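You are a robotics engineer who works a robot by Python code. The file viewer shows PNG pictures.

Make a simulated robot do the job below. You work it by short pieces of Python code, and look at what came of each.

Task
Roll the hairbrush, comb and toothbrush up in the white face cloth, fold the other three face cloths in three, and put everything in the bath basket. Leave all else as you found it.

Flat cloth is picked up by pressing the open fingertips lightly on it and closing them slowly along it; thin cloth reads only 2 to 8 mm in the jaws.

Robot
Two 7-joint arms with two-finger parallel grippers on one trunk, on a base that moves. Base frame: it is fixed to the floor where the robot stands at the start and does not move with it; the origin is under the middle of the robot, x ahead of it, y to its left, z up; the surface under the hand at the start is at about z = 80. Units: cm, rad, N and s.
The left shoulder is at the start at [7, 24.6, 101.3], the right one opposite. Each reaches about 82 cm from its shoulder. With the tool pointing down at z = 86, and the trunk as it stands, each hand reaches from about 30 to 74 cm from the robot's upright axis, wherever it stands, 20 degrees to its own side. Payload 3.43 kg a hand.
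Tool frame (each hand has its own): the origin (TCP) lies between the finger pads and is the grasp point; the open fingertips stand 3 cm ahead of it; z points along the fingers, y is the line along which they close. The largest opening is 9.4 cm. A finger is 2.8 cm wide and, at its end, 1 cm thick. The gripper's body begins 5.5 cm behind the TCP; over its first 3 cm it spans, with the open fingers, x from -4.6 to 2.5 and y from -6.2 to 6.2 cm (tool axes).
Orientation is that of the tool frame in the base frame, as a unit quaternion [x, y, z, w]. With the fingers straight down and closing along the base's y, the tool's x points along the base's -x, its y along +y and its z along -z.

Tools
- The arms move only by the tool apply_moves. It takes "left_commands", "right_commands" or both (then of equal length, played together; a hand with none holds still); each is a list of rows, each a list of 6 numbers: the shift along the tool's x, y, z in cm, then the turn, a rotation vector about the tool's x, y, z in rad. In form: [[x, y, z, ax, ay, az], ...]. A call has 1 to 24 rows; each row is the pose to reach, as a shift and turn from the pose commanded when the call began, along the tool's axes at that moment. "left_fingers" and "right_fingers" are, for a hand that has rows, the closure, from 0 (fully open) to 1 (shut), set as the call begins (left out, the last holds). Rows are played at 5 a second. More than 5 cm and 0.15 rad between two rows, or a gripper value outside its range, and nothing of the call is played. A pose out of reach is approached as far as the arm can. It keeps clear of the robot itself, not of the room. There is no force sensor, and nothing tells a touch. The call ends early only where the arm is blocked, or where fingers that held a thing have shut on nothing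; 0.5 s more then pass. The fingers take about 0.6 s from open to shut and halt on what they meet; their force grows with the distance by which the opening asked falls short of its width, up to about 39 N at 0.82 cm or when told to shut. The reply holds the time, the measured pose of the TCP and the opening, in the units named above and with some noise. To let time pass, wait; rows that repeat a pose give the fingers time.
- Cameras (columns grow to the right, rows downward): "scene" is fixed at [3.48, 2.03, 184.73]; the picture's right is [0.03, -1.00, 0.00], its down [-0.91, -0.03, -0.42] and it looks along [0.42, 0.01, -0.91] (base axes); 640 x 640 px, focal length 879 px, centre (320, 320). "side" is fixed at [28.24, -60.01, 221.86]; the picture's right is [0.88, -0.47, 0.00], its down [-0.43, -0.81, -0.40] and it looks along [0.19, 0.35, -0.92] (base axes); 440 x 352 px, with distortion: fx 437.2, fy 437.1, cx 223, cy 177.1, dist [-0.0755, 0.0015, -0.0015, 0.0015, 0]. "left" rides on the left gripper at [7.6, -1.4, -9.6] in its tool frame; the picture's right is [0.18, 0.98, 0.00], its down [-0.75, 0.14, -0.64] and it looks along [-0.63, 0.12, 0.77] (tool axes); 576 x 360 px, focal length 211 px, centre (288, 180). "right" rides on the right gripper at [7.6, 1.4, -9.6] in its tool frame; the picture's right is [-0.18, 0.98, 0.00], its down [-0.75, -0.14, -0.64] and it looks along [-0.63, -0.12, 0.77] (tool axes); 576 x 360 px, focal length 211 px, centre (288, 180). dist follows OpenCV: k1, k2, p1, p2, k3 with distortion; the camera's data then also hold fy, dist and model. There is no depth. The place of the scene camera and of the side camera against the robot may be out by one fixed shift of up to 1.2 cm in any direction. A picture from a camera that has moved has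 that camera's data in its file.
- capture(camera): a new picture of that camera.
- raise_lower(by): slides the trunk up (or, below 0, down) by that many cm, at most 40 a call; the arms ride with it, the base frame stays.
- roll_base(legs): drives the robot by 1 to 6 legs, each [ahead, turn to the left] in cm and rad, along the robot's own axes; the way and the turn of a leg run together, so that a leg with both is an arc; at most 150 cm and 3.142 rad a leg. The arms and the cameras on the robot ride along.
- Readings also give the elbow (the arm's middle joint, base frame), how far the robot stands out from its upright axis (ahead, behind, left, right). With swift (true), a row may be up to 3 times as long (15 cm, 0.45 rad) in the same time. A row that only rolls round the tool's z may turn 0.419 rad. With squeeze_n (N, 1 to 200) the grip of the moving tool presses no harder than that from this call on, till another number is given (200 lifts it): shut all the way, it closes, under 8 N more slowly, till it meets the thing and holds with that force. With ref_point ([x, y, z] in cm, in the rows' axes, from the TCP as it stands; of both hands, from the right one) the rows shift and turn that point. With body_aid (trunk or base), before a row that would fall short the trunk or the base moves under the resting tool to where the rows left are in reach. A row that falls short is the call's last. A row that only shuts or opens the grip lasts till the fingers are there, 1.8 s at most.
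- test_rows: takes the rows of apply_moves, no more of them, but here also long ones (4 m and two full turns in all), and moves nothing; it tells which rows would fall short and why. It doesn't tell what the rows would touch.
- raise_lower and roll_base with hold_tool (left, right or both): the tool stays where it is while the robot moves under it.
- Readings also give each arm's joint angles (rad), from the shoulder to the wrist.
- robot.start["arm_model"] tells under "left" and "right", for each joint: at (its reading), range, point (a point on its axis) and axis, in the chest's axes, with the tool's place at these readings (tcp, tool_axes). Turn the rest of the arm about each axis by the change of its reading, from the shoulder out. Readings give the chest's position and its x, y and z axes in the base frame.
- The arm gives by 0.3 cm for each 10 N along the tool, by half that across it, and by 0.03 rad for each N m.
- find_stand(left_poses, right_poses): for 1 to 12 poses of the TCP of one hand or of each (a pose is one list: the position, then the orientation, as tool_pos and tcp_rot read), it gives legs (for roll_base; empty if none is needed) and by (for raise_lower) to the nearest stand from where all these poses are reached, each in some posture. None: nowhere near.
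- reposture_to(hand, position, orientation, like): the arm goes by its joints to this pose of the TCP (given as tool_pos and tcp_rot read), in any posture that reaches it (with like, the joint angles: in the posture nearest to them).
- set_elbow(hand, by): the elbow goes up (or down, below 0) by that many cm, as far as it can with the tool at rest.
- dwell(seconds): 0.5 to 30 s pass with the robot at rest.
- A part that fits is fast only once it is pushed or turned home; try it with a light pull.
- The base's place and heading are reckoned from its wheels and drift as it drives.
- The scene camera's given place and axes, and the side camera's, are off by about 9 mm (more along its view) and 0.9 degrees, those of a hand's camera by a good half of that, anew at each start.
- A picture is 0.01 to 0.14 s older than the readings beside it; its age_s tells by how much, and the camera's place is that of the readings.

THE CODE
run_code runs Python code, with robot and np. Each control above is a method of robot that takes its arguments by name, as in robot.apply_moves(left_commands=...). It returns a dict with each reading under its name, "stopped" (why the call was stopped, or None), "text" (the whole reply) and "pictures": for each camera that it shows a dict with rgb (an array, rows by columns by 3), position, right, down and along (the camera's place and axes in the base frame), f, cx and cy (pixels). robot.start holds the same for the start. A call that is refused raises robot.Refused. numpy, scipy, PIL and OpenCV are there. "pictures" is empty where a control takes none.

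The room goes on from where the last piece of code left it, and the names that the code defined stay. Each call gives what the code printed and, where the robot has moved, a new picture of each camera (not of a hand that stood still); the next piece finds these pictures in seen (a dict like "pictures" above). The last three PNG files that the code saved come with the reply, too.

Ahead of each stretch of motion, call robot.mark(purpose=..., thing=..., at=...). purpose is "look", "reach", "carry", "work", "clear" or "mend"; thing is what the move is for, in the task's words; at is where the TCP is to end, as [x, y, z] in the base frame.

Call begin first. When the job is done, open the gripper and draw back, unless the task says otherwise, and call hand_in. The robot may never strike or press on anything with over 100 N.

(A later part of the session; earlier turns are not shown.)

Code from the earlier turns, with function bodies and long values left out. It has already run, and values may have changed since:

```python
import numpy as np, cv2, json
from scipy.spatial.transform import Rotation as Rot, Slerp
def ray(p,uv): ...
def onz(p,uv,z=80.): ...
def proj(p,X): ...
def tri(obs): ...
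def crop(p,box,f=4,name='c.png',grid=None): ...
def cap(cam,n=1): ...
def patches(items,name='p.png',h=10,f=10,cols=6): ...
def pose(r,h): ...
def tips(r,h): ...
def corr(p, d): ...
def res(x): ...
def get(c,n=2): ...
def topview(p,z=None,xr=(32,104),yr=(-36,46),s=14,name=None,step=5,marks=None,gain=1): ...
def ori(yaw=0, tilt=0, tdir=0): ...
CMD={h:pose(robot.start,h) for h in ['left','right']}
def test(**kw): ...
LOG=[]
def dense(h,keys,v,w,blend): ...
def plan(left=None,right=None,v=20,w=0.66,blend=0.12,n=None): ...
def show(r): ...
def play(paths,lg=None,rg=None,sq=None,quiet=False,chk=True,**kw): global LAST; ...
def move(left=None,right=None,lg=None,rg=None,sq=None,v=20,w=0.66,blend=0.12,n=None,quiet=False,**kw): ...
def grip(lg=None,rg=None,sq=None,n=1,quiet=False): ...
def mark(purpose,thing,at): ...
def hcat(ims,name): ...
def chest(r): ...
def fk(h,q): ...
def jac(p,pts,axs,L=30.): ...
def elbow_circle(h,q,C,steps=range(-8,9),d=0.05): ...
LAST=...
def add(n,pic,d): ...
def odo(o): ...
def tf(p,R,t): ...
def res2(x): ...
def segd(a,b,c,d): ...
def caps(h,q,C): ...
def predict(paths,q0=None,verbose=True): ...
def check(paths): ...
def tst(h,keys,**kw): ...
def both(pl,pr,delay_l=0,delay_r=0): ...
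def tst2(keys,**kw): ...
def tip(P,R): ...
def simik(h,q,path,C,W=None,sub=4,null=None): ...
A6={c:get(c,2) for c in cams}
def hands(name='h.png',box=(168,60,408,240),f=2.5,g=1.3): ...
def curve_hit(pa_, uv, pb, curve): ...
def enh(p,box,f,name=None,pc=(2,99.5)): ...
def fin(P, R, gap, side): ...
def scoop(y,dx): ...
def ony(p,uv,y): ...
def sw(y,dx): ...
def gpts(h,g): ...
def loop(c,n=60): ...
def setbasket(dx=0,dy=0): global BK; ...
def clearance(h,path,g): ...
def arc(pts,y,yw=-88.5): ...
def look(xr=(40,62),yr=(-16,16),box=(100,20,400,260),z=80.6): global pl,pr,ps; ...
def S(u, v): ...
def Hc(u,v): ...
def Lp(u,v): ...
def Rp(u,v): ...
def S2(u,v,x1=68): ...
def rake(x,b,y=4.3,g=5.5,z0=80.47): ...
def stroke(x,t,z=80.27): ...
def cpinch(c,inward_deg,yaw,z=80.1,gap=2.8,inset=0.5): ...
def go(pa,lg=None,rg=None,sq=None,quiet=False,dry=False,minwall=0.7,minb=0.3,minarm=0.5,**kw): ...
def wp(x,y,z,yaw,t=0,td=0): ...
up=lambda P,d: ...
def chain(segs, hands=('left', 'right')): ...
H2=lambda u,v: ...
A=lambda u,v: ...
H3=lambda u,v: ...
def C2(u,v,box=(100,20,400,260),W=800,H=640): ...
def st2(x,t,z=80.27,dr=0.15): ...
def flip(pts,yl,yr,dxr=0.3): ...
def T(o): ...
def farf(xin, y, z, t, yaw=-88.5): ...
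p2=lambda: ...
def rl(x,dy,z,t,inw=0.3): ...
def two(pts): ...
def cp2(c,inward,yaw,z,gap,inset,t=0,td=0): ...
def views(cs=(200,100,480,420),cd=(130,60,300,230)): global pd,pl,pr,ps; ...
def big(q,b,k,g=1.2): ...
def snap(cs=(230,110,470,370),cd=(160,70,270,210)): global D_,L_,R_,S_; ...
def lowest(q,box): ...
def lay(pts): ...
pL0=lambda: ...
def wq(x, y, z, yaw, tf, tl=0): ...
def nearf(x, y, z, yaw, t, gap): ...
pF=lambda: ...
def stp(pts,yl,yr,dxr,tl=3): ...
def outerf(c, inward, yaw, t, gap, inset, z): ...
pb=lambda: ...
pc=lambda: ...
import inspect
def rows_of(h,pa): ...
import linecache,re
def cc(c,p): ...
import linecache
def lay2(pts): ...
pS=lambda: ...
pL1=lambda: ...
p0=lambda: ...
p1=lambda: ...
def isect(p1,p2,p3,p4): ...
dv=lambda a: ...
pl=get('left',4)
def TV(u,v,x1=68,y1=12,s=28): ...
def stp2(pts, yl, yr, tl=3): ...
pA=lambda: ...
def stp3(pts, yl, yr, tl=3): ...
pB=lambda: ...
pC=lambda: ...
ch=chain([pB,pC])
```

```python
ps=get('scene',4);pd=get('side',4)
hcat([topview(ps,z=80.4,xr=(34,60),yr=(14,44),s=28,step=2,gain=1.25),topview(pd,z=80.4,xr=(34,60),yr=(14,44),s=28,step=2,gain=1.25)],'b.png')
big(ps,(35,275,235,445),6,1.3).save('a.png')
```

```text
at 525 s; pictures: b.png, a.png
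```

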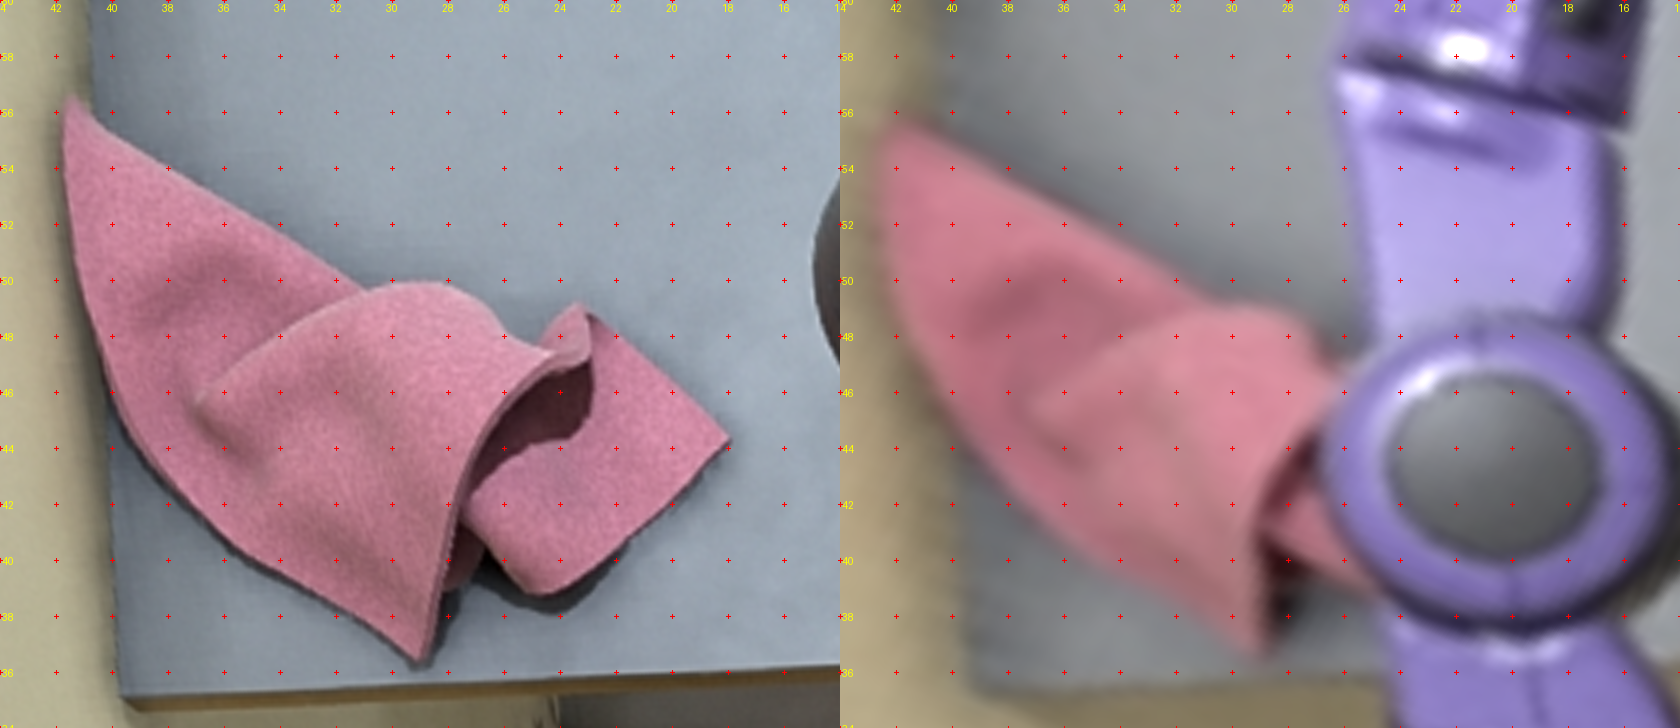

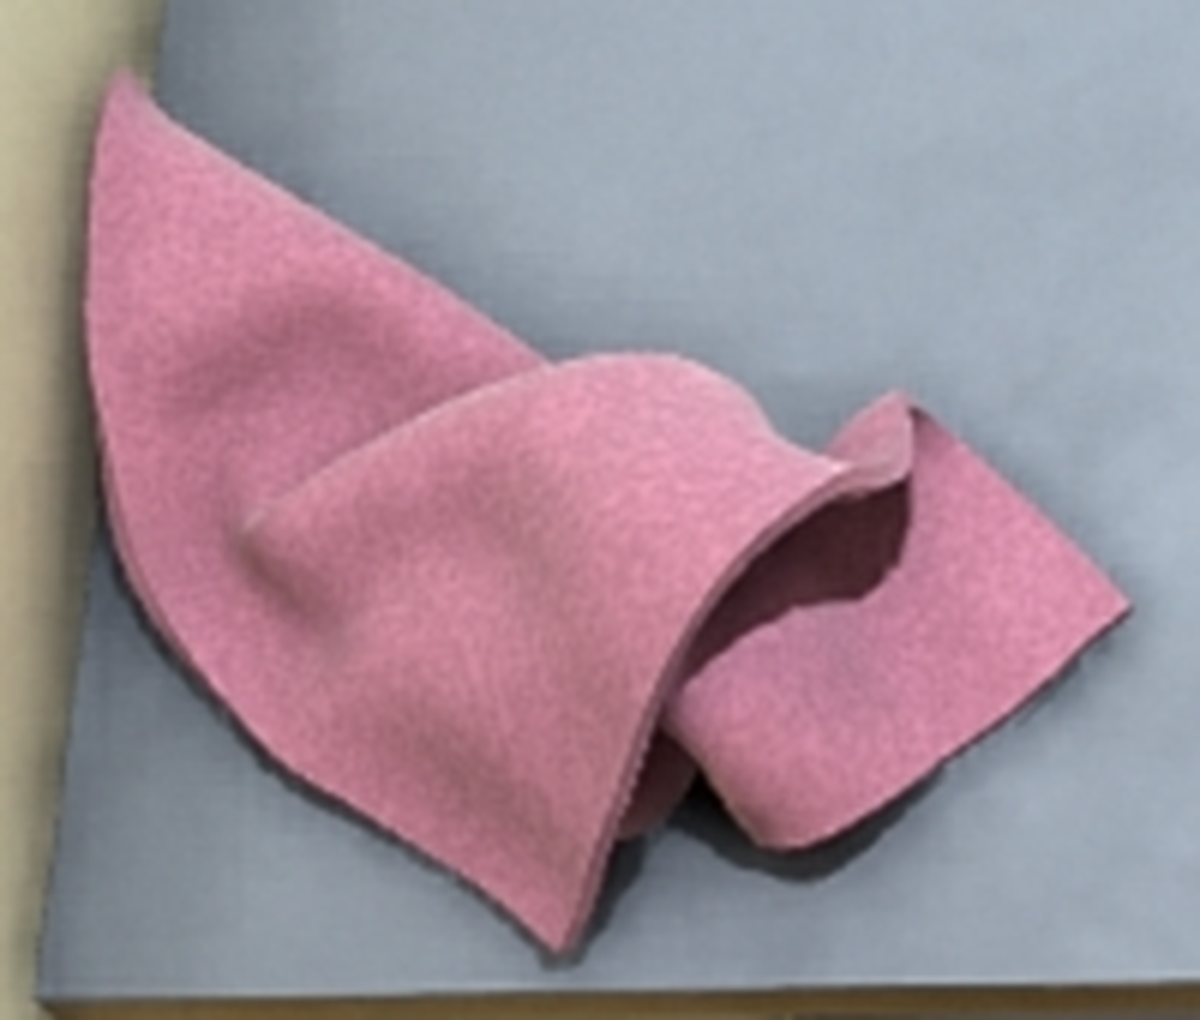

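```python
cP=np.array([44.35,17.95])
RW=wp(54,-16,93,-100,55,80)
for t,td in ((0,0),(10,180),(12,135),(15,180),(15,90)):
    PP=cp2(cP,89,-181,80.07,3.7,0.85,t,td)
    p0=lambda:plan(left=[wq(85.3,2.3,87.6,-88.5,36,-3),wq(82,3,91.5,-92,34,-2),wq(66,11,91.5,-125,16,0),wp(51,18.5,88,-166,t*0.7,td),up(PP,2.6)],
                   right=[wq(85.6,-18.3,88,-88.5,27,3),wq(82.5,-18.8,91.8,-88.5,26,5),wq(70,-18.5,93,-91,14,25),RW],v=20)
    p1=lambda:plan(left=[PP],v=8)
    p2=lambda:plan(left=[wp(45,19.5,85,-178,t,td),wp(48.5,14,96,-150,t*0.5,td),wp(52.5,8,107,-115),wp(55,5,115.5,-90)],v=14)
    print('--',t,td)
    c1=chain([p0,p1]);go(c1,lg=3.7,rg=4.5,dry=True);predict(c1);predict(chain([p0,p1,p2]))
```

```text
-- 0 0
rows 21 elbow-wall 0.4 arms 6.6 | left basket 3.6 walls 10.1 body-table 4.1 | right basket 4.8 walls 9.6 body-table 7.3 
rows 21 wall 0.4 arms 6.6 wrist-cam low 87.8 body
  left end q [ 2.04  1.43  1.09  2.06 -0.93 -1.85 -2.16] elbow [ 12.6   31.42 103.32] margin 0.46 j4 min|j6| 1.05 err 0.00
  right end q [ 1.91  1.06  1.36  2.27  1.6   0.66 -0.19] elbow [ 41.8  -66.07 106.48] margin 0.25 j4 min|j6| 0.66 err 0.00
rows 38 wall 0.4 arms 6.6 wrist-cam low 87.8 body
  left end q [ 2.65  0.35  0.84  1.1   0.29 -2.39 -0.35] elbow [ 24.77  12.96 125.21] margin 0.32 j1 min|j6| 1.05 err 0.00
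  right end q [ 1.91  1.06  1.36  2.27  1.6   0.66 -0.19] elbow [ 41.8  -66.07 106.48] margin 0.25 j4 min|j6| 0.66 err 0.00
-- 10 180
rows 22 elbow-wall 1.1 arms 6.6 | left basket 3.7 walls 10.0 body-table 3.8 | right basket 4.7 walls 9.6 body-table 7.2 
rows 22 wall 1.1 arms 6.6 wrist-cam low 87.8 body
  left end q [ 2.01  1.29  1.09  1.92 -0.75 -2.   -2.1 ] elbow [ 16.38  30.93 104.75] margin 0.50 j2 min|j6| 1.05 err 0.00
  right end q [ 1.91  1.06  1.36  2.27  1.6   0.66 -0.19] elbow [ 41.8  -66.07 106.48] margin 0.25 j4 min|j6| 0.66 err 0.00
rows 39 wall 1.1 arms 6.6 wrist-cam low 87.8 body
  left end q [ 2.66  0.34  0.82  1.1   0.3  -2.38 -0.37] elbow [ 24.63  12.71 125.4 ] margin 0.31 j1 min|j6| 1.05 err 0.00
  right end q [ 1.91  1.06  1.36  2.27  1.6   0.66 -0.19] elbow [ 41.8  -66.07 106.48] margin 0.25 j4 min|j6| 0.66 err 0.00
-- 12 135
rows 22 elbow-wall 1.3 arms 6.6 | left basket 3.7 walls 10.0 body-table 3.3 | right basket 4.7 walls 9.6 body-table 7.2 
rows 22 wall 1.3 arms 6.6 wrist-cam low 87.2 body
  left end q [ 2.05  1.25  1.04  2.   -0.85 -2.02 -1.98] elbow [ 17.03  30.73 105.41] margin 0.50 j2 min|j6| 1.05 err 0.00
  right end q [ 1.91  1.06  1.36  2.27  1.6   0.66 -0.19] elbow [ 41.8  -66.07 106.48] margin 0.25 j4 min|j6| 0.66 err 0.00
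rows 39 wall 1.3 arms 6.6 wrist-cam low 87.2 body
  left end q [ 2.67  0.33  0.8   1.1   0.31 -2.37 -0.39] elbow [ 24.53  12.52 125.53] margin 0.30 j1 min|j6| 1.05 err 0.00
  right end q [ 1.91  1.06  1.36  2.27  1.6   0.66 -0.19] elbow [ 41.8  -66.07 106.48] margin 0.25 j4 min|j6| 0.66 err 0.00
-- 15 180
rows 22 elbow-wall 1.6 arms 6.6 | left basket 3.7 walls 10.0 body-table 3.6 | right basket 4.7 walls 9.6 body-table 7.2 
rows 22 wall 1.6 arms 6.6 wrist-cam low 87.6 body
  left end q [ 1.99  1.22  1.08  1.85 -0.66 -2.08 -2.07] elbow [ 18.22  30.49 105.28] margin 0.50 j2 min|j6| 1.05 err 0.00
  right end q [ 1.91  1.06  1.36  2.27  1.6   0.66 -0.19] elbow [ 41.8  -66.07 106.48] margin 0.25 j4 min|j6| 0.66 err 0.00
rows 39 wall 1.6 arms 6.6 wrist-cam low 87.6 body
  left end q [ 2.67  0.33  0.8   1.1   0.3  -2.37 -0.38] elbow [ 24.56  12.59 125.49] margin 0.30 j1 min|j6| 1.05 err 0.00
  right end q [ 1.91  1.06  1.36  2.27  1.6   0.66 -0.19] elbow [ 41.8  -66.07 106.48] margin 0.25 j4 min|j6| 0.66 err 0.00
-- 15 90
rows 22 elbow-wall 0.9 arms 6.6 | left basket 3.7 walls 10.0 body-table 3.1 | right basket 4.7 walls 9.6 body-table 7.2 
rows 22 wall 0.9 arms 6.6 wrist-cam low 86.6 body
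  left end q [ 2.1   1.32  1.    2.15 -1.07 -1.96 -1.92] elbow [ 15.15  31.08 104.91] margin 0.36 j4 min|j6| 1.05 err 0.00
  right end q [ 1.91  1.06  1.36  2.27  1.6   0.66 -0.19] elbow [ 41.8  -66.07 106.48] margin 0.25 j4 min|j6| 0.66 err 0.00
rows 39 wall 0.9 arms 6.6 wrist-cam low 86.6 body
  left end q [ 2.67  0.33  0.8   1.1   0.3  -2.37 -0.39] elbow [ 24.55  12.56 125.51] margin 0.30 j1 min|j6| 1.05 err 0.00
  right end q [ 1.91  1.06  1.36  2.27  1.6   0.66 -0.19] elbow [ 41.8  -66.07 106.48] margin 0.25 j4 min|j6| 0.66 err 0.00
at 525 s; pictures: scene, side
```

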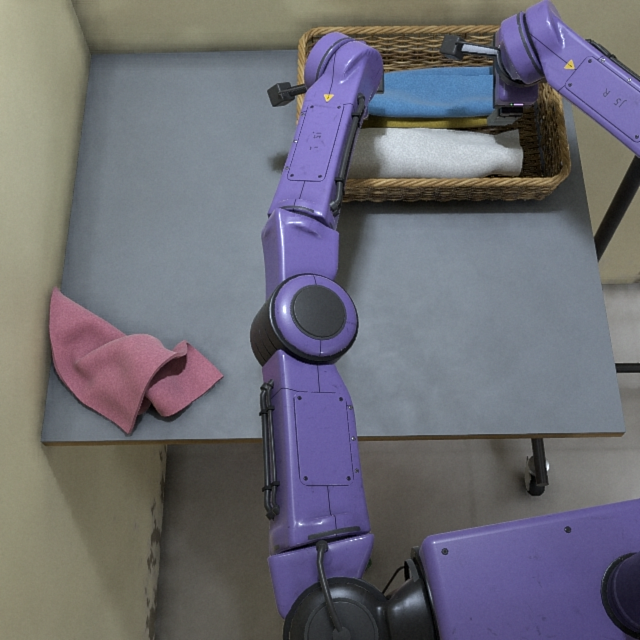

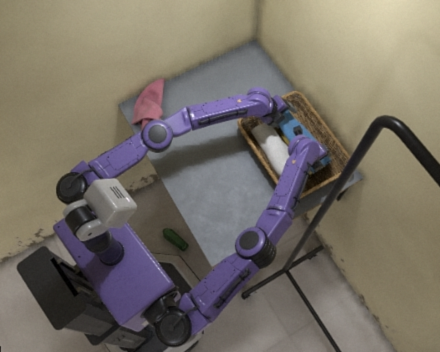

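```python
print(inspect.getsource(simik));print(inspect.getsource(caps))
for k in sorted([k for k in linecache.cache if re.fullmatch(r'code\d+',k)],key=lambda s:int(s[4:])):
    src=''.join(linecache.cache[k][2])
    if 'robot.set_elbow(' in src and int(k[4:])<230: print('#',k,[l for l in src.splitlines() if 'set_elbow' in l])
el=np.array([r['left_elbow'] for r in LOG if 'left_elbow' in r]);tt=np.array([r['time'] for r in LOG if 'left_elbow' in r])
m=39.5+0.04*(el[:,0]-36)-el[:,1]
for i in np.argsort(m)[:12]: print(tt[i],el[i],m[i].round(1))
```

```text
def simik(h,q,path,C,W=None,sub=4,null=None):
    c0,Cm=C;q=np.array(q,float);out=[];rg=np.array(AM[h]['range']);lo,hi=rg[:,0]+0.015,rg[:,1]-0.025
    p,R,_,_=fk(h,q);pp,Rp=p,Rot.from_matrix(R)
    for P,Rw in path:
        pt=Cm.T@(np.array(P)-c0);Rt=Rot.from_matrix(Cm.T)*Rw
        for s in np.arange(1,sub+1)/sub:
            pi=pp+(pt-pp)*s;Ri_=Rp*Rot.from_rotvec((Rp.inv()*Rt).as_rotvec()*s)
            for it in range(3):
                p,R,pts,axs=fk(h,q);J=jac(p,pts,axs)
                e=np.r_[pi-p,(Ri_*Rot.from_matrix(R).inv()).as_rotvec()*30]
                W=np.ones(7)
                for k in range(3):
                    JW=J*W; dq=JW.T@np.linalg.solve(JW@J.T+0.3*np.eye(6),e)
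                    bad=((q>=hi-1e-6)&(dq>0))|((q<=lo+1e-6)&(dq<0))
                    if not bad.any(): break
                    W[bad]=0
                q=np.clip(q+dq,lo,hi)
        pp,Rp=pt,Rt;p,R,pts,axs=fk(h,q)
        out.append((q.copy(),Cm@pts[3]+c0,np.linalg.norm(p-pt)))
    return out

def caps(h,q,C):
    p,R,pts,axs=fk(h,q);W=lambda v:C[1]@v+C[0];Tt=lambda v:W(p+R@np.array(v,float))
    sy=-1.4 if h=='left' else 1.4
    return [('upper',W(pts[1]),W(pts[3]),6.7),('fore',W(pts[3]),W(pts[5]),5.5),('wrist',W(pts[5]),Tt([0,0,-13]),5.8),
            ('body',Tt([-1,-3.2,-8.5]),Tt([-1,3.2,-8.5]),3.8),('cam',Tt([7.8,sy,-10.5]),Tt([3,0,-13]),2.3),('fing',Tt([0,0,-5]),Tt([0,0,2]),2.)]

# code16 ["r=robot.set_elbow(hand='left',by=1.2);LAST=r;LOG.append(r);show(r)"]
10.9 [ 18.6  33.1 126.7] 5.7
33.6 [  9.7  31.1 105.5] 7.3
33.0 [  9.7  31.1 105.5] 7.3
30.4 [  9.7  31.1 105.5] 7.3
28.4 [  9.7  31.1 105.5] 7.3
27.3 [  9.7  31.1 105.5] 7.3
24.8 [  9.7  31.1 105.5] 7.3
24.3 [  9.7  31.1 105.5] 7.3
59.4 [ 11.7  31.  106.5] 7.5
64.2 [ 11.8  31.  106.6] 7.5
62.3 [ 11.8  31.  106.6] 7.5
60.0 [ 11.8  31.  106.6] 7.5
at 525 s; pictures: none, as the robot has not moved
```

```python
PP=cp2(cP,89,-181,80.07,3.7,0.85)
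W0=[wq(85.3,2.3,87.6,-88.5,36,-3),wq(82,3,91.5,-92,34,-2)]
V={'base':[wq(66,11,91.5,-125,16,0),wp(51,18.5,88,-166)],
'early':[wq(72,8,92,-150,20,0),wp(56,16.5,89,-181)],
'late':[wq(66,11,91.5,-95,16,0),wp(51,18.5,88,-125)],
'high':[wq(68,9,99,-125,12,0),wp(52,17,97,-166)],
'vert':[wq(70,9,93,-115,2,0),wp(52,18,90,-166,8,180)],
'inner':[wq(66,3,92,-115,10,0),wp(50,10,89,-160)],
'outer':[wq(70,17,92,-115,18,0),wp(54,22,89,-160)],
'leanY':[wq(68,11,92,-120,12,15),wq(52,18.5,89,-165,0,18)],
'lean-Y':[wq(68,9,92,-120,12,-12),wq(52,16,89,-165,0,-12)],
}
for k,v in V.items():
    pa=plan(left=W0+v+[up(PP,2.6),PP],v=20);w=predict(pa,verbose=False);print(k,round(w['wall'],2),w['q']['left'])
```

```text
base 0.44 [ 2.04  1.43  1.09  2.06 -0.93 -1.85 -2.16]
early 0.43 [ 2.    1.43  1.13  2.06 -0.93 -1.86 -2.15]
late 0.46 [ 2.09  1.42  1.04  2.06 -0.93 -1.84 -2.16]
high 0.42 [ 1.94  1.43  1.2   2.06 -0.93 -1.87 -2.15]
vert 0.4 [ 1.83  1.44  1.31  2.06 -0.93 -1.89 -2.14]
inner 0.43 [ 2.    1.43  1.14  2.06 -0.93 -1.86 -2.15]
outer 0.43 [ 2.    1.43  1.13  2.06 -0.93 -1.86 -2.15]
leanY 0.46 [ 2.11  1.42  1.02  2.06 -0.93 -1.84 -2.16]
lean-Y 0.41 [ 1.9   1.44  1.25  2.06 -0.93 -1.88 -2.14]
at 525 s; pictures: none, as the robot has not moved
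```

```python
def elb(h,q,by):
    Cq=chest(LAST);q=np.array(q,float);z0=(Cq[1]@fk(h,q)[2][3]+Cq[0])[2];p0,R0,_,_=fk(h,q)
    for i in range(600):
        p,R_m,pts,axs=fk(h,q);J=jac(p,pts,axs);n=np.linalg.svd(J)[2][-1]
        z=(Cq[1]@pts[3]+Cq[0])[2]
        if (z-z0)*np.sign(by)>=abs(by): break
        if ((Cq[1]@fk(h,q+0.01*n)[2][3]+Cq[0])[2]-z)*by<0: n=-n
        e=np.r_[p0-p,(Rot.from_matrix(R0)*Rot.from_matrix(R_m).inv()).as_rotvec()*30]
        q=q+0.01*n+np.linalg.pinv(J)@e
    return q
p0=lambda:plan(left=W0+[wq(70,9,92,-130,20,0),wp(56,16.5,89,-170,4,0)],
               right=[wq(85.6,-18.3,88,-88.5,27,3),wq(82.5,-18.8,91.8,-88.5,26,5),wq(70,-18.5,93,-91,14,25),RW],v=20)
pa=p0();go(pa,lg=3.7,rg=4.5,dry=True);w=predict(pa)
q1=dict(w['q']);q1['left']=elb('left',q1['left'],7);print(q1['left'])
sav=dict(CMD);CMD['left']=pa['left'][-1];CMD['right']=pa['right'][-1]
try:
    pb=lambda:plan(left=[wp(48,19.8,86.5,-179),up(PP,2.6),PP],v=14)
    p2=lambda:plan(left=[wp(45,19.5,85,-178),wp(48.5,14,96,-150),wp(52.5,8,107,-115),wp(55,5,115.5,-90)],v=14)
    predict(pb(),q0=q1);predict(chain([pb,p2]),q0=q1)
finally: CMD.update(sav)
```

```text
rows 15 elbow-wall 4.2 arms 6.6 | left basket 3.9 walls 10.1 body-table 6.5 | right basket 4.8 walls 9.7 body-table 7.4 
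rows 15 wall 4.2 arms 6.6 wrist-cam low 90.0 body
  left end q [ 2.08  1.    1.19  1.69 -0.74 -1.86 -1.94] elbow [ 22.97  28.06 109.26] margin 0.50 j2 min|j6| 1.05 err 0.00
  right end q [ 1.91  1.06  1.36  2.27  1.6   0.66 -0.19] elbow [ 41.8  -66.07 106.47] margin 0.25 j4 min|j6| 0.66 err 0.00
[ 2.46  0.82  0.66  1.69 -0.6  -1.54 -2.17]
rows 8 wall 1.2 arms 25.2 body-fing low 87.8 body
  left end q [ 2.63  1.29  0.43  2.06 -0.91 -1.64 -2.27] elbow [ 12.92  30.69 108.14] margin 0.29 j1 min|j6| 1.55 err 0.00
rows 25 wall 1.2 arms 24.6 body-cam low 87.8 body
  left end q [ 2.8   0.15  0.44  1.1   0.51 -2.23 -0.66] elbow [ 23.     7.92 127.7 ] margin 0.12 j1 min|j6| 1.55 err 0.00
  right end q [ 1.91  1.06  1.36  2.27  1.6   0.66 -0.19] elbow [ 41.8  -66.07 106.47] margin 0.25 j4 min|j6| 0.66 err 0.00
at 525 s; pictures: scene, side
```

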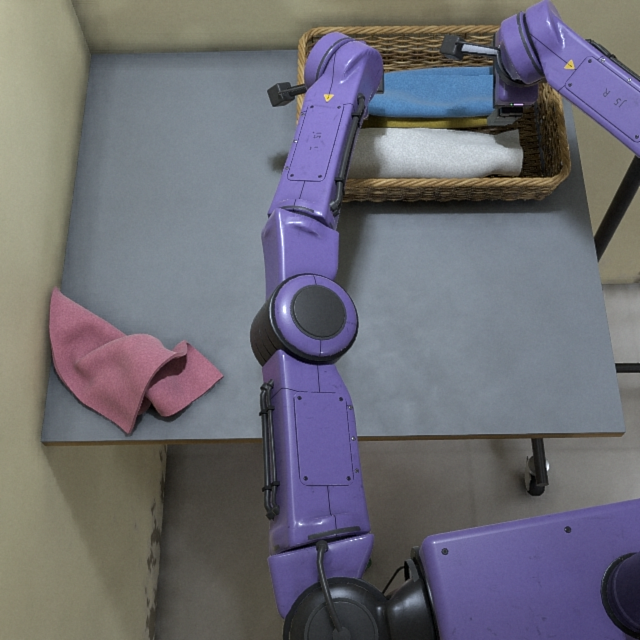

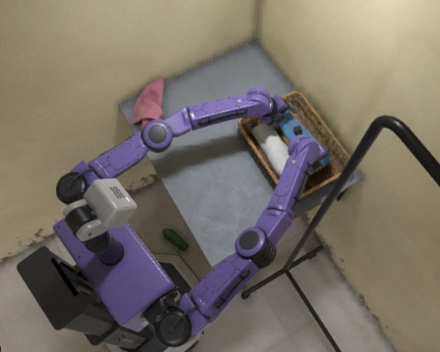

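```python
PP=cp2(cP,89,-181,80.15,3.7,0.85,8,180)
p0=lambda:plan(left=W0+[wq(70,9,92,-122,20,0),wp(55,17,89,-166,3,180),wp(47,20,85.5,-180,9,180),up(PP,2.8)],
               right=[wq(85.6,-18.3,88,-88.5,27,3),wq(82.5,-18.8,91.8,-88.5,26,5),wq(70,-18.5,93,-91,14,25),RW],v=20)
go(chain([p0,lambda:plan(left=[PP],v=8)]),lg=3.7,rg=4.5,dry=True)
pa=p0();n0=4
mark('clear','blue face cloth',pa['left'][n0-1][0])
print([np.round(p[0],1) for p in pa['left'][:6]])
go({h:v[:n0] for h,v in pa.items()},quiet=True)
mark('reach','pink face cloth',PP[0])
go({h:v[n0:] for h,v in pa.items()},lg=3.7,rg=4.5)
look((70,100),(-27,11),z=83)
```

```text
rows 22 elbow-wall 0.9 arms 6.6 | left basket 3.8 walls 10.1 body-table 4.0 | right basket 4.7 walls 9.6 body-table 7.2 
[array([84.2,  2.4, 88.7]), array([82.4,  2.7, 91.3]), array([79.9,  3.4, 93.5]), array([77.4,  4.6, 94.2]), array([74.8,  5.9, 94.4]), array([72.3,  7.3, 94.6])]
rows 4 elbow-wall 17.1 arms 6.6 | left basket 3.8 walls 10.1 body-table 6.5 | right basket 5.1 walls 9.6 body-table 7.2 
rows 14 elbow-wall 1.0 arms 11.3 | left basket 3.5 walls 13.3 body-table 6.8 | right basket 3.9 walls 14.7 body-table 12.7 
t=529.5 
 left: [44.83 20.62 85.99] err [ 0.02 -0.03  0.07] rot 0.3 gap 3.74 elbow [15.4, 31.0, 105.1] q [ 2.07  1.31  1.11  1.94 -0.69 -2.06 -2.06]
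 right: [ 53.62 -18.44  94.63] err [ 0.05 -0.02 -0.09] rot 0.1 gap 4.66 elbow [41.8, -66.1, 106.3] q [ 1.9   1.06  1.36  2.27  1.59  0.66 -0.19] 
 chest [9.72, -23.16, 101.43] base [9.82, -23.08, 0.194] out [55.0, 27.0, 59.0, 55.0]
at 529 s; pictures: scene, right, left, side, b.png, c.png
```

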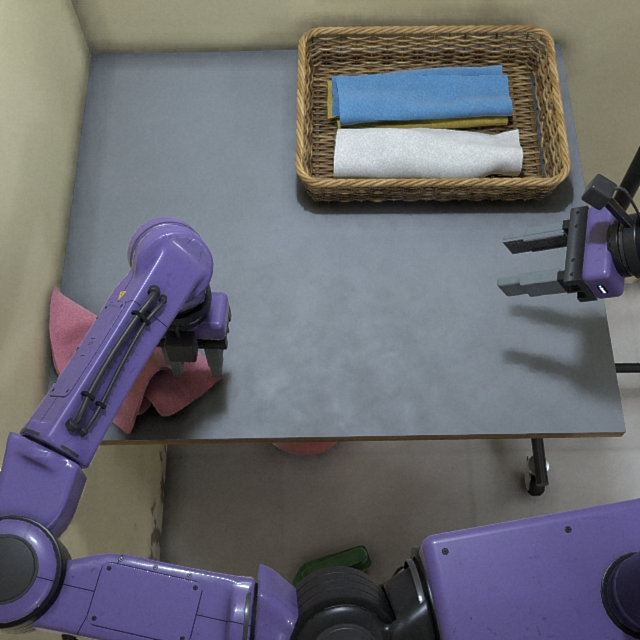

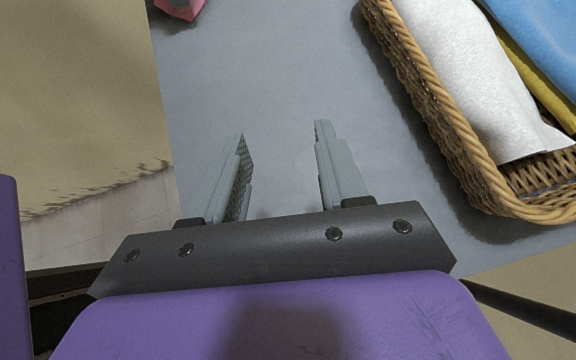

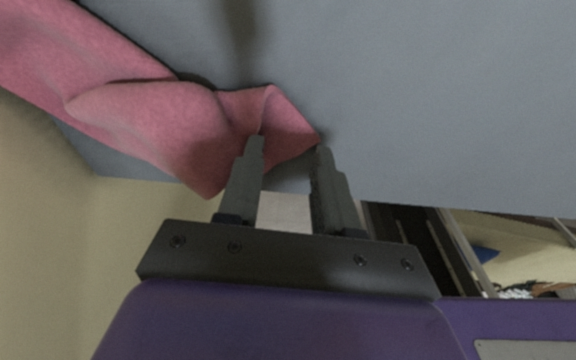

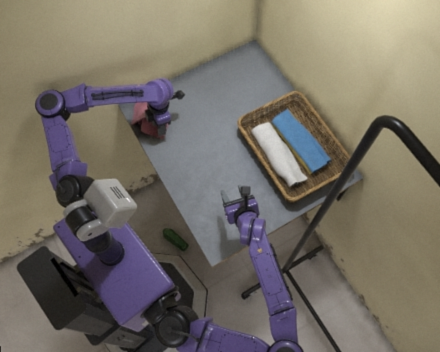

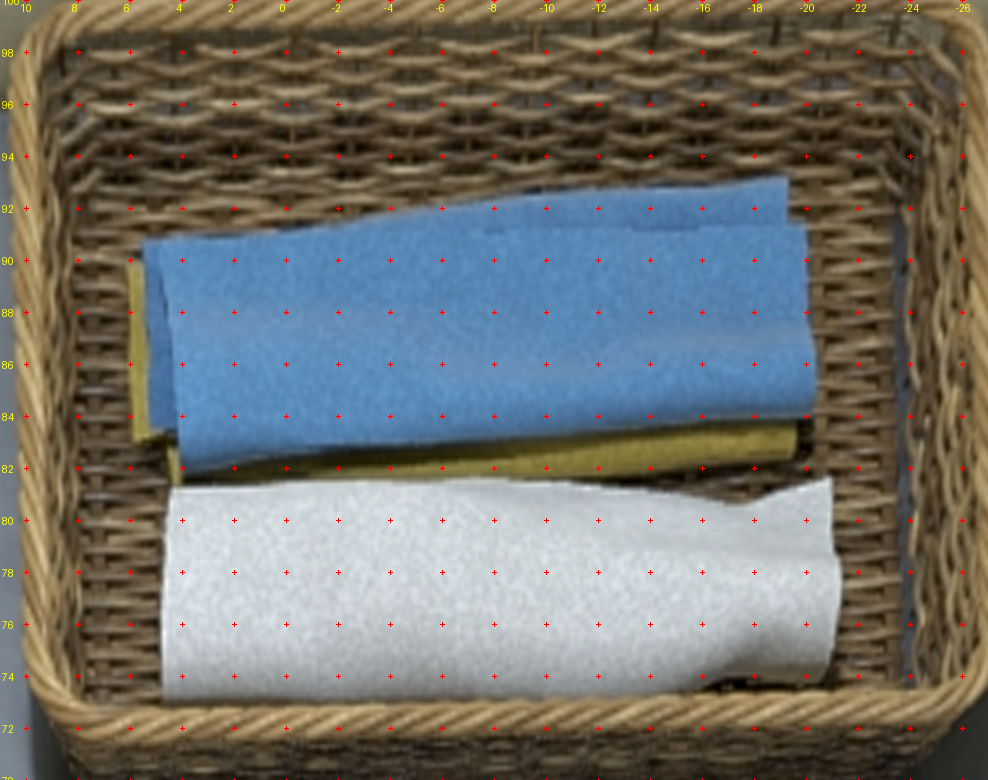

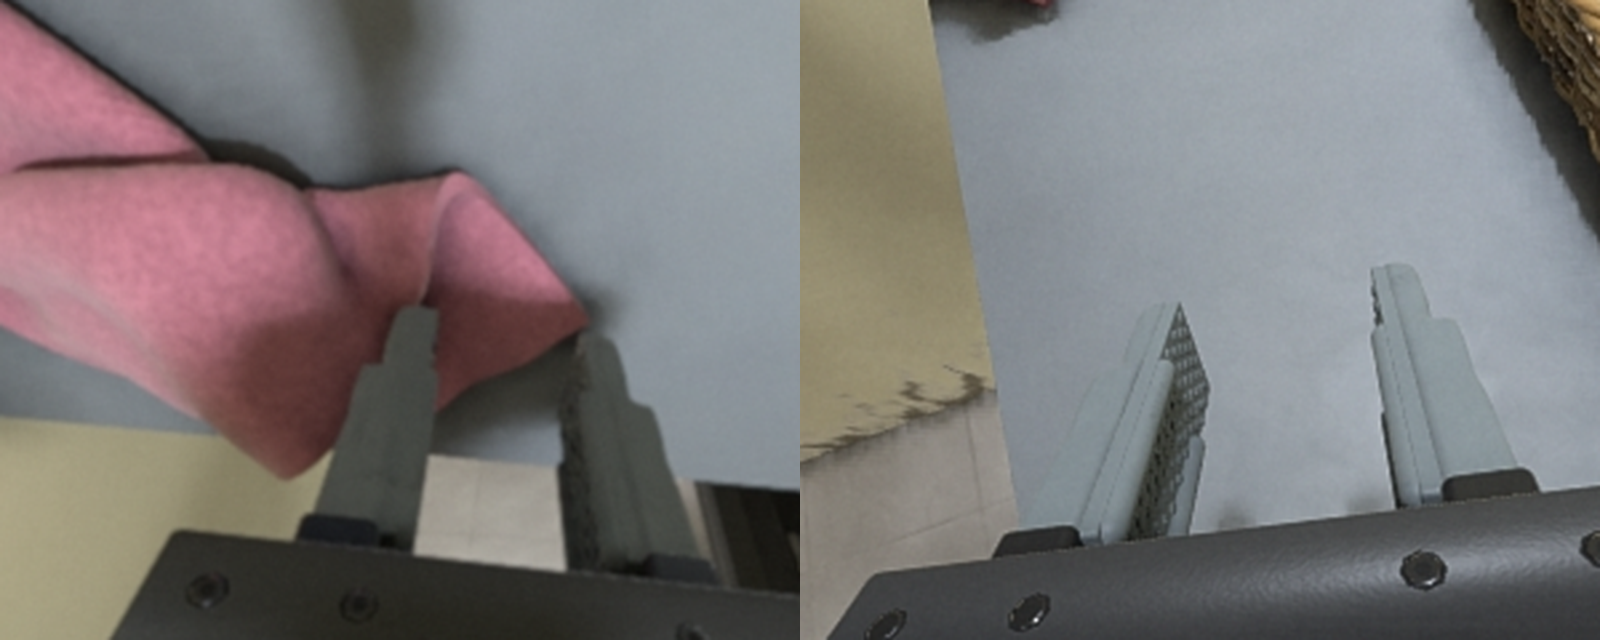

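```python
pS0=[r for r in LOG if r.get('pictures') and 'scene' in r['pictures']]
pS0=cc('scene',[r for r in pS0 if 524<r['time']<526][-1]['pictures']['scene'])
A6=lambda u,v:(35+u/6,275+v/6)
print('corner',T([(pS0,A6(1131,606)),(pl,C2(589,320))]),onz(pl,C2(589,320),80.33).round(2))
print('bend',T([(pS0,A6(905,392)),(pl,C2(457,172))]))
for a in ((911,440),(905,472),(850,482),(780,520),(720,590)):
    o,d=ray(pS0,A6(*a));print(a,[(z,(o+d*(z-o[2])/d[2])[:2].round(1).tolist(),((proj(pl,o+d*(z-o[2])/d[2])[0]-[100,20])*800/300).round().tolist()) for z in (81.5,82.5,83.5,84.5)])
big(pl,(200,60,340,200),7,1.5).save('a.png')
```

```text
Traceback (most recent call last):
  File "code249", line 2, in <module>
    pS0=cc('scene',[r for r in pS0 if 524<r['time']<526][-1]['pictures']['scene'])
                   ~~~~~~~~~~~~~~~~~~~~~~~~~~~~~~~~~~~~~^^^^
IndexError: list index out of range
at 529 s; pictures: none, as the robot has not moved
```

```python
A6=lambda u,v:(35+u/6,275+v/6)
print('corner',T([(ps,A6(1131,606)),(pl,C2(589,320))]),onz(pl,C2(589,320),80.33).round(2))
print('bend',T([(ps,A6(905,392)),(pl,C2(457,172))]))
for a in ((911,440),(905,472),(850,482),(780,520),(720,590)):
    o,d=ray(ps,A6(*a));print(a,[(z,(o+d*(z-o[2])/d[2])[:2].round(1).tolist(),((proj(pl,o+d*(z-o[2])/d[2])[0]-[200,60])*7).round().tolist()) for z in (81.5,82.5,83.5,84.5)])
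big(pl,(200,60,340,200),7,1.5).save('a.png')
```

```text
corner (array([44.47, 18.01, 80.06]), array([0.03, 0.03])) [44.65 18.11 80.33]
bend (array([48.85, 22.83, 81.17]), array([0.22, 0.22]))
(911, 440) [(81.5, [47.6, 22.7], [470.0, 323.0]), (82.5, [47.1, 22.5], [478.0, 422.0]), (83.5, [46.7, 22.3], [486.0, 527.0]), (84.5, [46.3, 22.1], [495.0, 637.0])]
(905, 472) [(81.5, [46.8, 22.8], [458.0, 390.0]), (82.5, [46.4, 22.6], [466.0, 487.0]), (83.5, [46.0, 22.4], [473.0, 588.0]), (84.5, [45.5, 22.2], [482.0, 695.0])]
(850, 482) [(81.5, [46.6, 23.9], [342.0, 395.0]), (82.5, [46.1, 23.7], [348.0, 492.0]), (83.5, [45.7, 23.5], [354.0, 593.0]), (84.5, [45.3, 23.3], [361.0, 699.0])]
(780, 520) [(81.5, [45.7, 25.3], [206.0, 452.0]), (82.5, [45.2, 25.1], [210.0, 546.0]), (83.5, [44.8, 24.9], [214.0, 644.0]), (84.5, [44.4, 24.6], [218.0, 747.0])]
(720, 590) [(81.5, [44.0, 26.4], [114.0, 562.0]), (82.5, [43.6, 26.2], [116.0, 651.0]), (83.5, [43.2, 25.9], [119.0, 743.0]), (84.5, [42.8, 25.7], [121.0, 841.0])]
at 529 s; pictures: a.png
```

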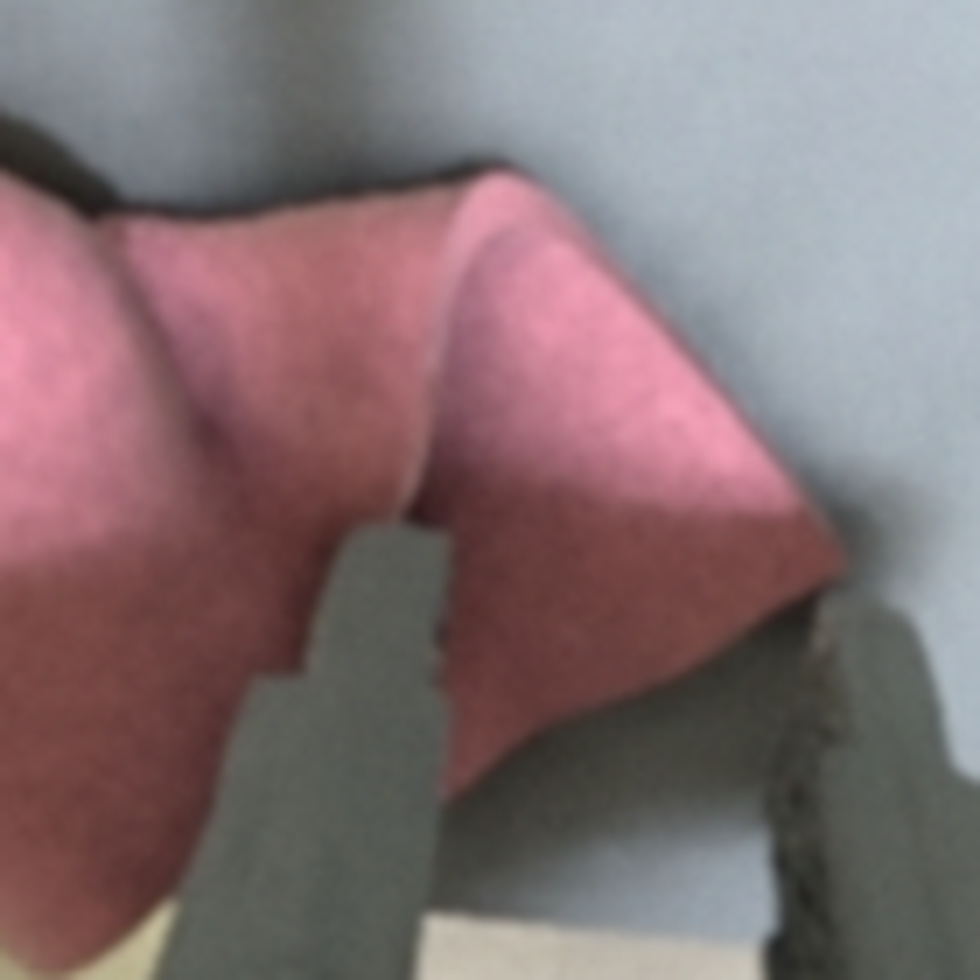

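```python
cP=np.array([44.45,18.05])
PP=cp2(cP,90,-180,80.14,3.35,0.85,8,180)
go(plan(left=[PP],v=6),lg=3.35)
pl=get('left',3);big(pl,(200,60,380,200),6,1.5).save('a.png')
```

```text
rows 5 elbow-wall 1.0 arms 29.5 | left basket 18.3 walls 13.3 body-table 4.0 
t=531.0 
 left: [44.97 20.58 83.55] err [0.1  0.01 0.44] rot 0.6 gap 3.33 elbow [15.8, 31.0, 104.7] q [ 2.03  1.31  1.09  1.95 -0.78 -1.98 -2.08]
 right: [ 53.57 -18.51  94.64] err [-0.   -0.09 -0.08] rot 0.2 gap 4.66 elbow [41.9, -66.1, 106.3] q [ 1.9   1.06  1.36  2.27  1.59  0.66 -0.19] 
 chest [9.67, -23.25, 101.44] base [9.82, -23.08, 0.194] out [55.0, 27.0, 59.0, 55.0]
at 531 s; pictures: scene, left, side, a.png
```

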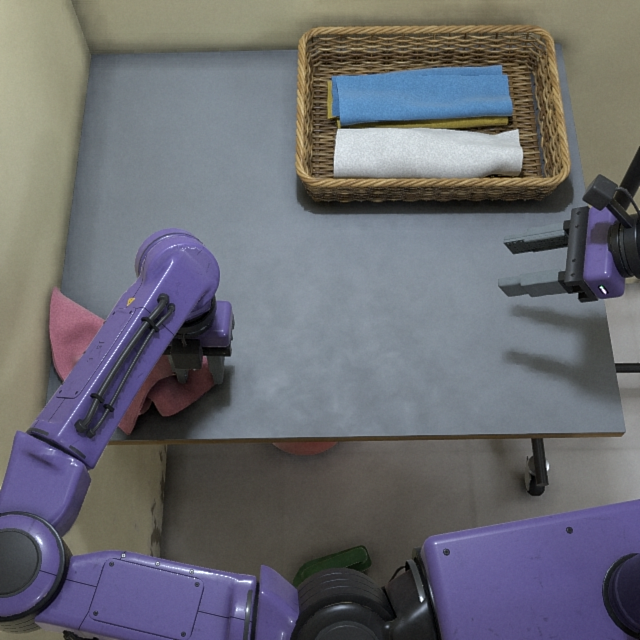

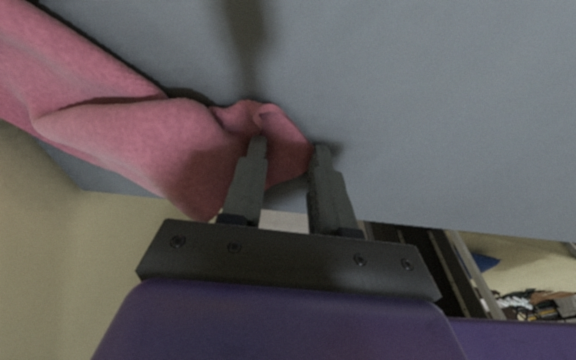

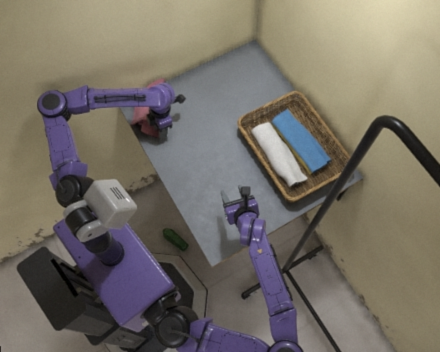

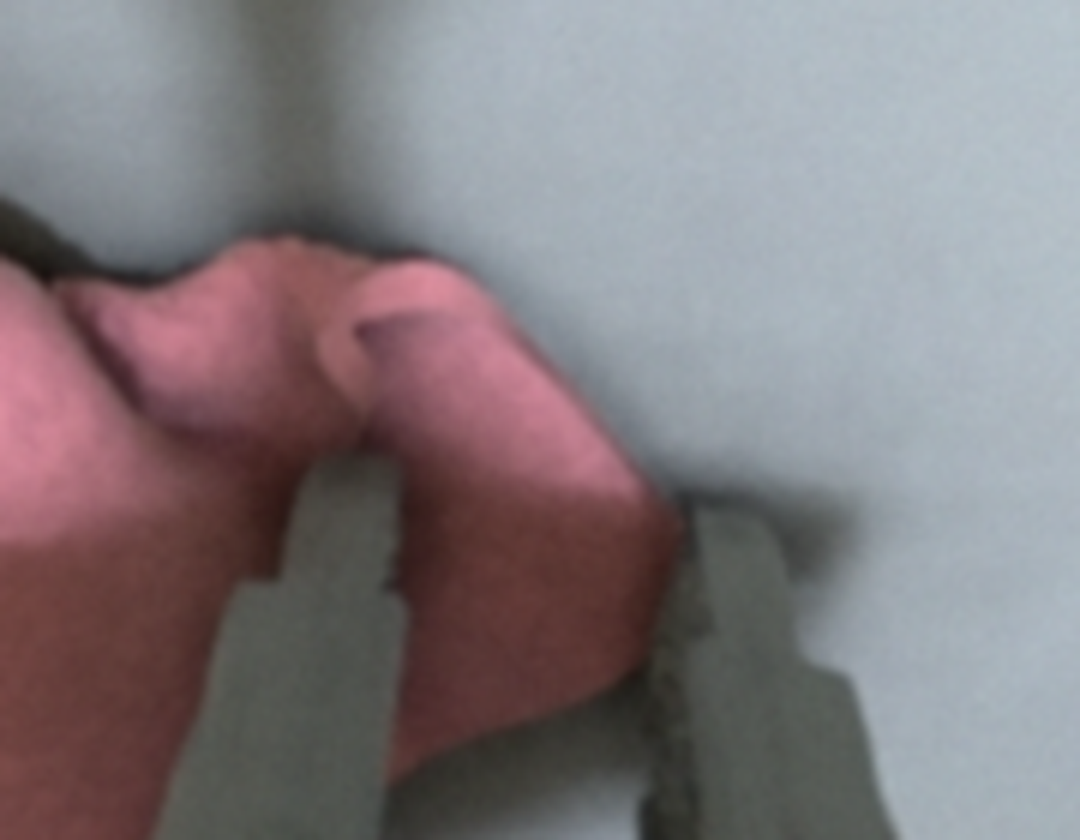

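```python
cP=np.array([44.15,18.05])
PP=cp2(cP,90,-180,80.08,3.0,0.8,3,180)
pa=plan(left=[wp(44.3,20.45,82.0,-180,6,180),up(PP,2.0)],v=7)
go(chain([pa,lambda:plan(left=[PP])]),lg=3,dry=True)
mark('mend','pink face cloth',PP[0])
go(pa,lg=3.0,minwall=0.55)
pl=get('left',3);big(pl,(200,60,380,200),6,1.5).save('a.png')
```

```text
rows 7 elbow-wall 0.7 arms 29.5 | left basket 18.5 walls 13.4 body-table 4.1 | right basket 14.0 walls 42.1 body-table 14.2 
rows 4 elbow-wall 0.7 arms 29.6 | left basket 18.5 walls 13.4 body-table 4.3 
t=532.2 
 left: [44.38 20.38 85.15] err [0.07 0.03 0.07] rot 0.3 gap 3.03 elbow [13.6, 31.3, 104.1] q [ 2.07  1.38  1.11  2.03 -0.81 -1.97 -2.08]
 right: [ 53.6  -18.43  94.65] err [ 0.03 -0.01 -0.07] rot 0.1 gap 4.66 elbow [41.9, -66.1, 106.3] q [ 1.9   1.06  1.36  2.26  1.59  0.67 -0.19] 
 chest [9.7, -23.15, 101.43] base [9.82, -23.08, 0.194] out [54.0, 27.0, 60.0, 55.0]
at 532 s; pictures: scene, left, side, a.png
```

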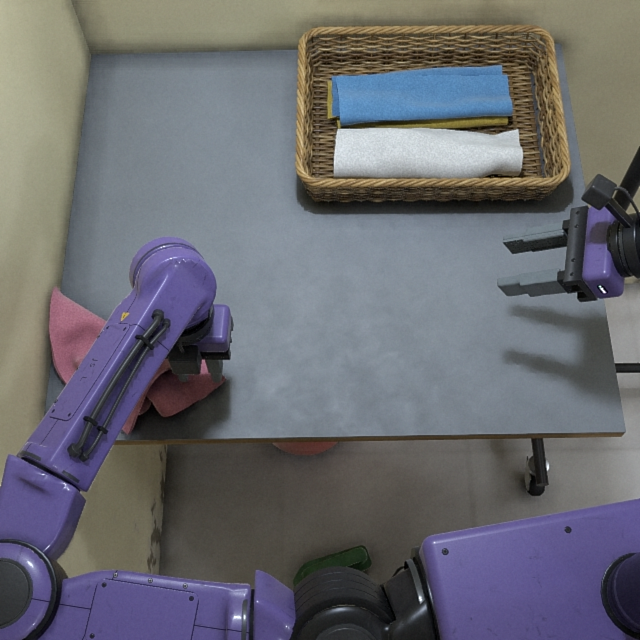

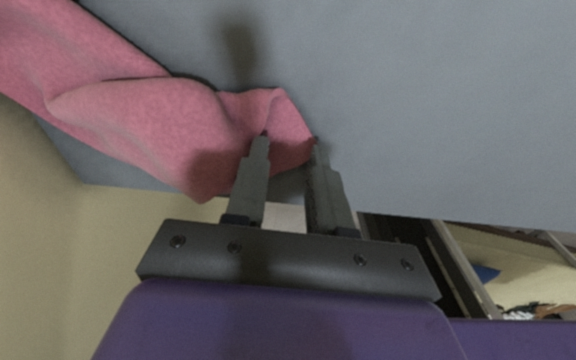

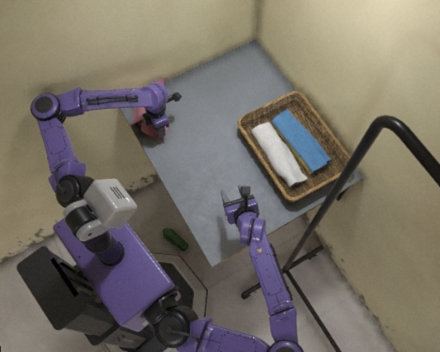

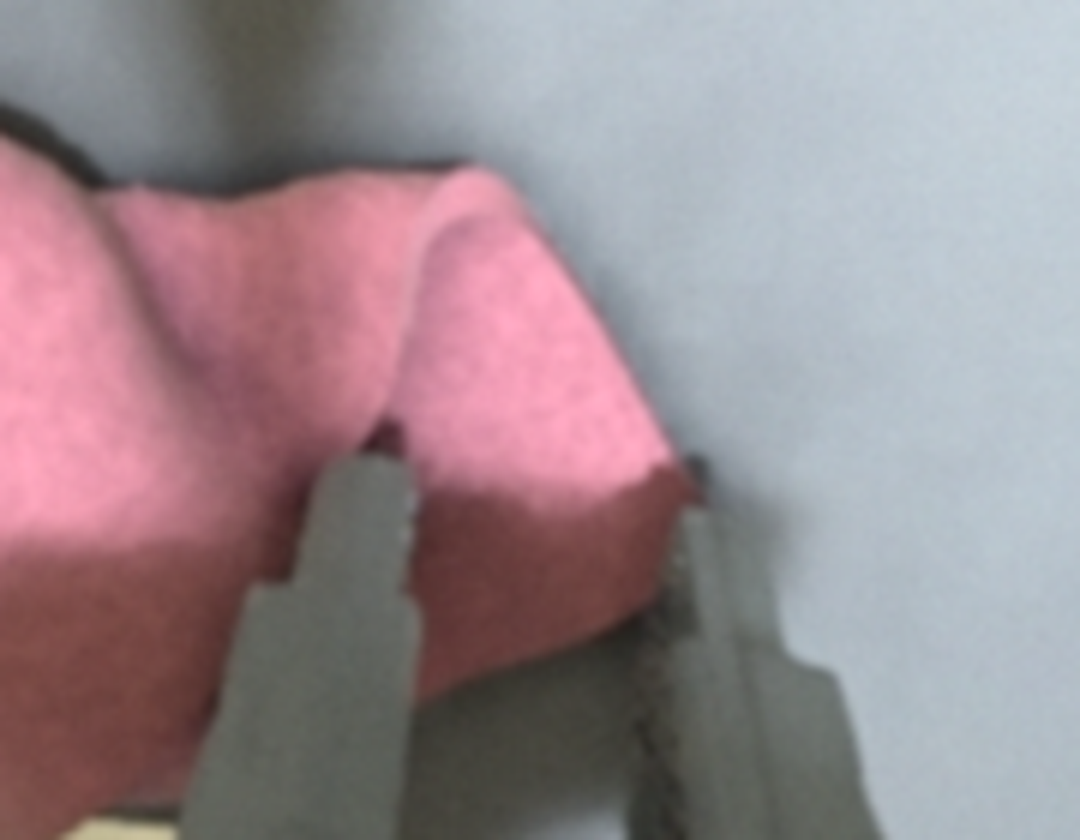

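```python
B6=lambda u,v:(200+u/6,60+v/6)
z=80.33
k_=isect(onz(pl,B6(590,300),z),onz(pl,B6(698,490),z),onz(pl,B6(500,668),z),onz(pl,B6(645,602),z));print(k_)
print([onz(pl,B6(*a),z).round(2) for a in ((590,300),(698,490),(500,668),(645,602))])
for a in ((395,385),(360,445)): print([onz(pl,B6(*a),z).round(2) for z in (81.5,82,82.5,83)])
ps=get('scene',3);big(ps,(150,330,240,420),9,1.5).save('a.png')
```

```text
[44.02 17.62]
[array([47.3 , 20.39, 80.33]), array([45.  , 18.45, 80.33]), array([41.46, 20.52, 80.33]), array([43.07, 18.7 , 80.33])]
[array([46.42, 22.5 , 81.5 ]), array([46.7 , 22.48, 82.  ]), array([46.97, 22.46, 82.5 ]), array([47.25, 22.44, 83.  ])]
[array([45.57, 22.82, 81.5 ]), array([45.88, 22.79, 82.  ]), array([46.19, 22.76, 82.5 ]), array([46.49, 22.73, 83.  ])]
at 532 s; pictures: a.png
```

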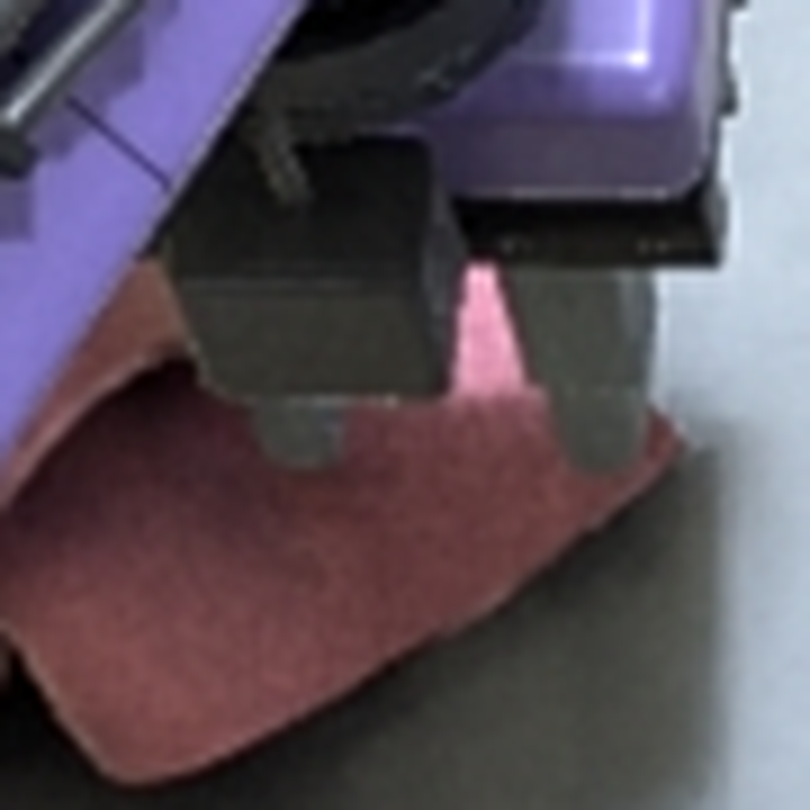

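```python
cP=np.array([44.05,17.68])
PP=cp2(cP,90,-180,80.08,3.0,0.9,3,180)
mark('reach','pink face cloth',PP[0])
go(plan(left=[up(PP,1.3),PP],v=6),minwall=0.55)
pl=get('left',3);big(pl,(200,60,380,200),6,1.5).save('a.png')
```

```text
rows 4 elbow-wall 0.6 arms 29.5 | left basket 19.3 walls 13.6 body-table 4.1 
t=533.7 
 left: [44.28 20.09 83.38] err [0.07 0.01 0.3 ] rot 0.4 gap 2.96 elbow [13.6, 31.3, 103.8] q [ 2.04  1.39  1.09  2.04 -0.87 -1.9  -2.1 ]
 right: [ 53.57 -18.46  94.65] err [-0.   -0.04 -0.07] rot 0.2 gap 4.66 elbow [41.9, -66.1, 106.3] q [ 1.9   1.06  1.36  2.27  1.59  0.66 -0.19] 
 chest [9.67, -23.19, 101.44] base [9.82, -23.08, 0.194] out [53.0, 27.0, 60.0, 55.0]
at 534 s; pictures: scene, left, side, a.png
```

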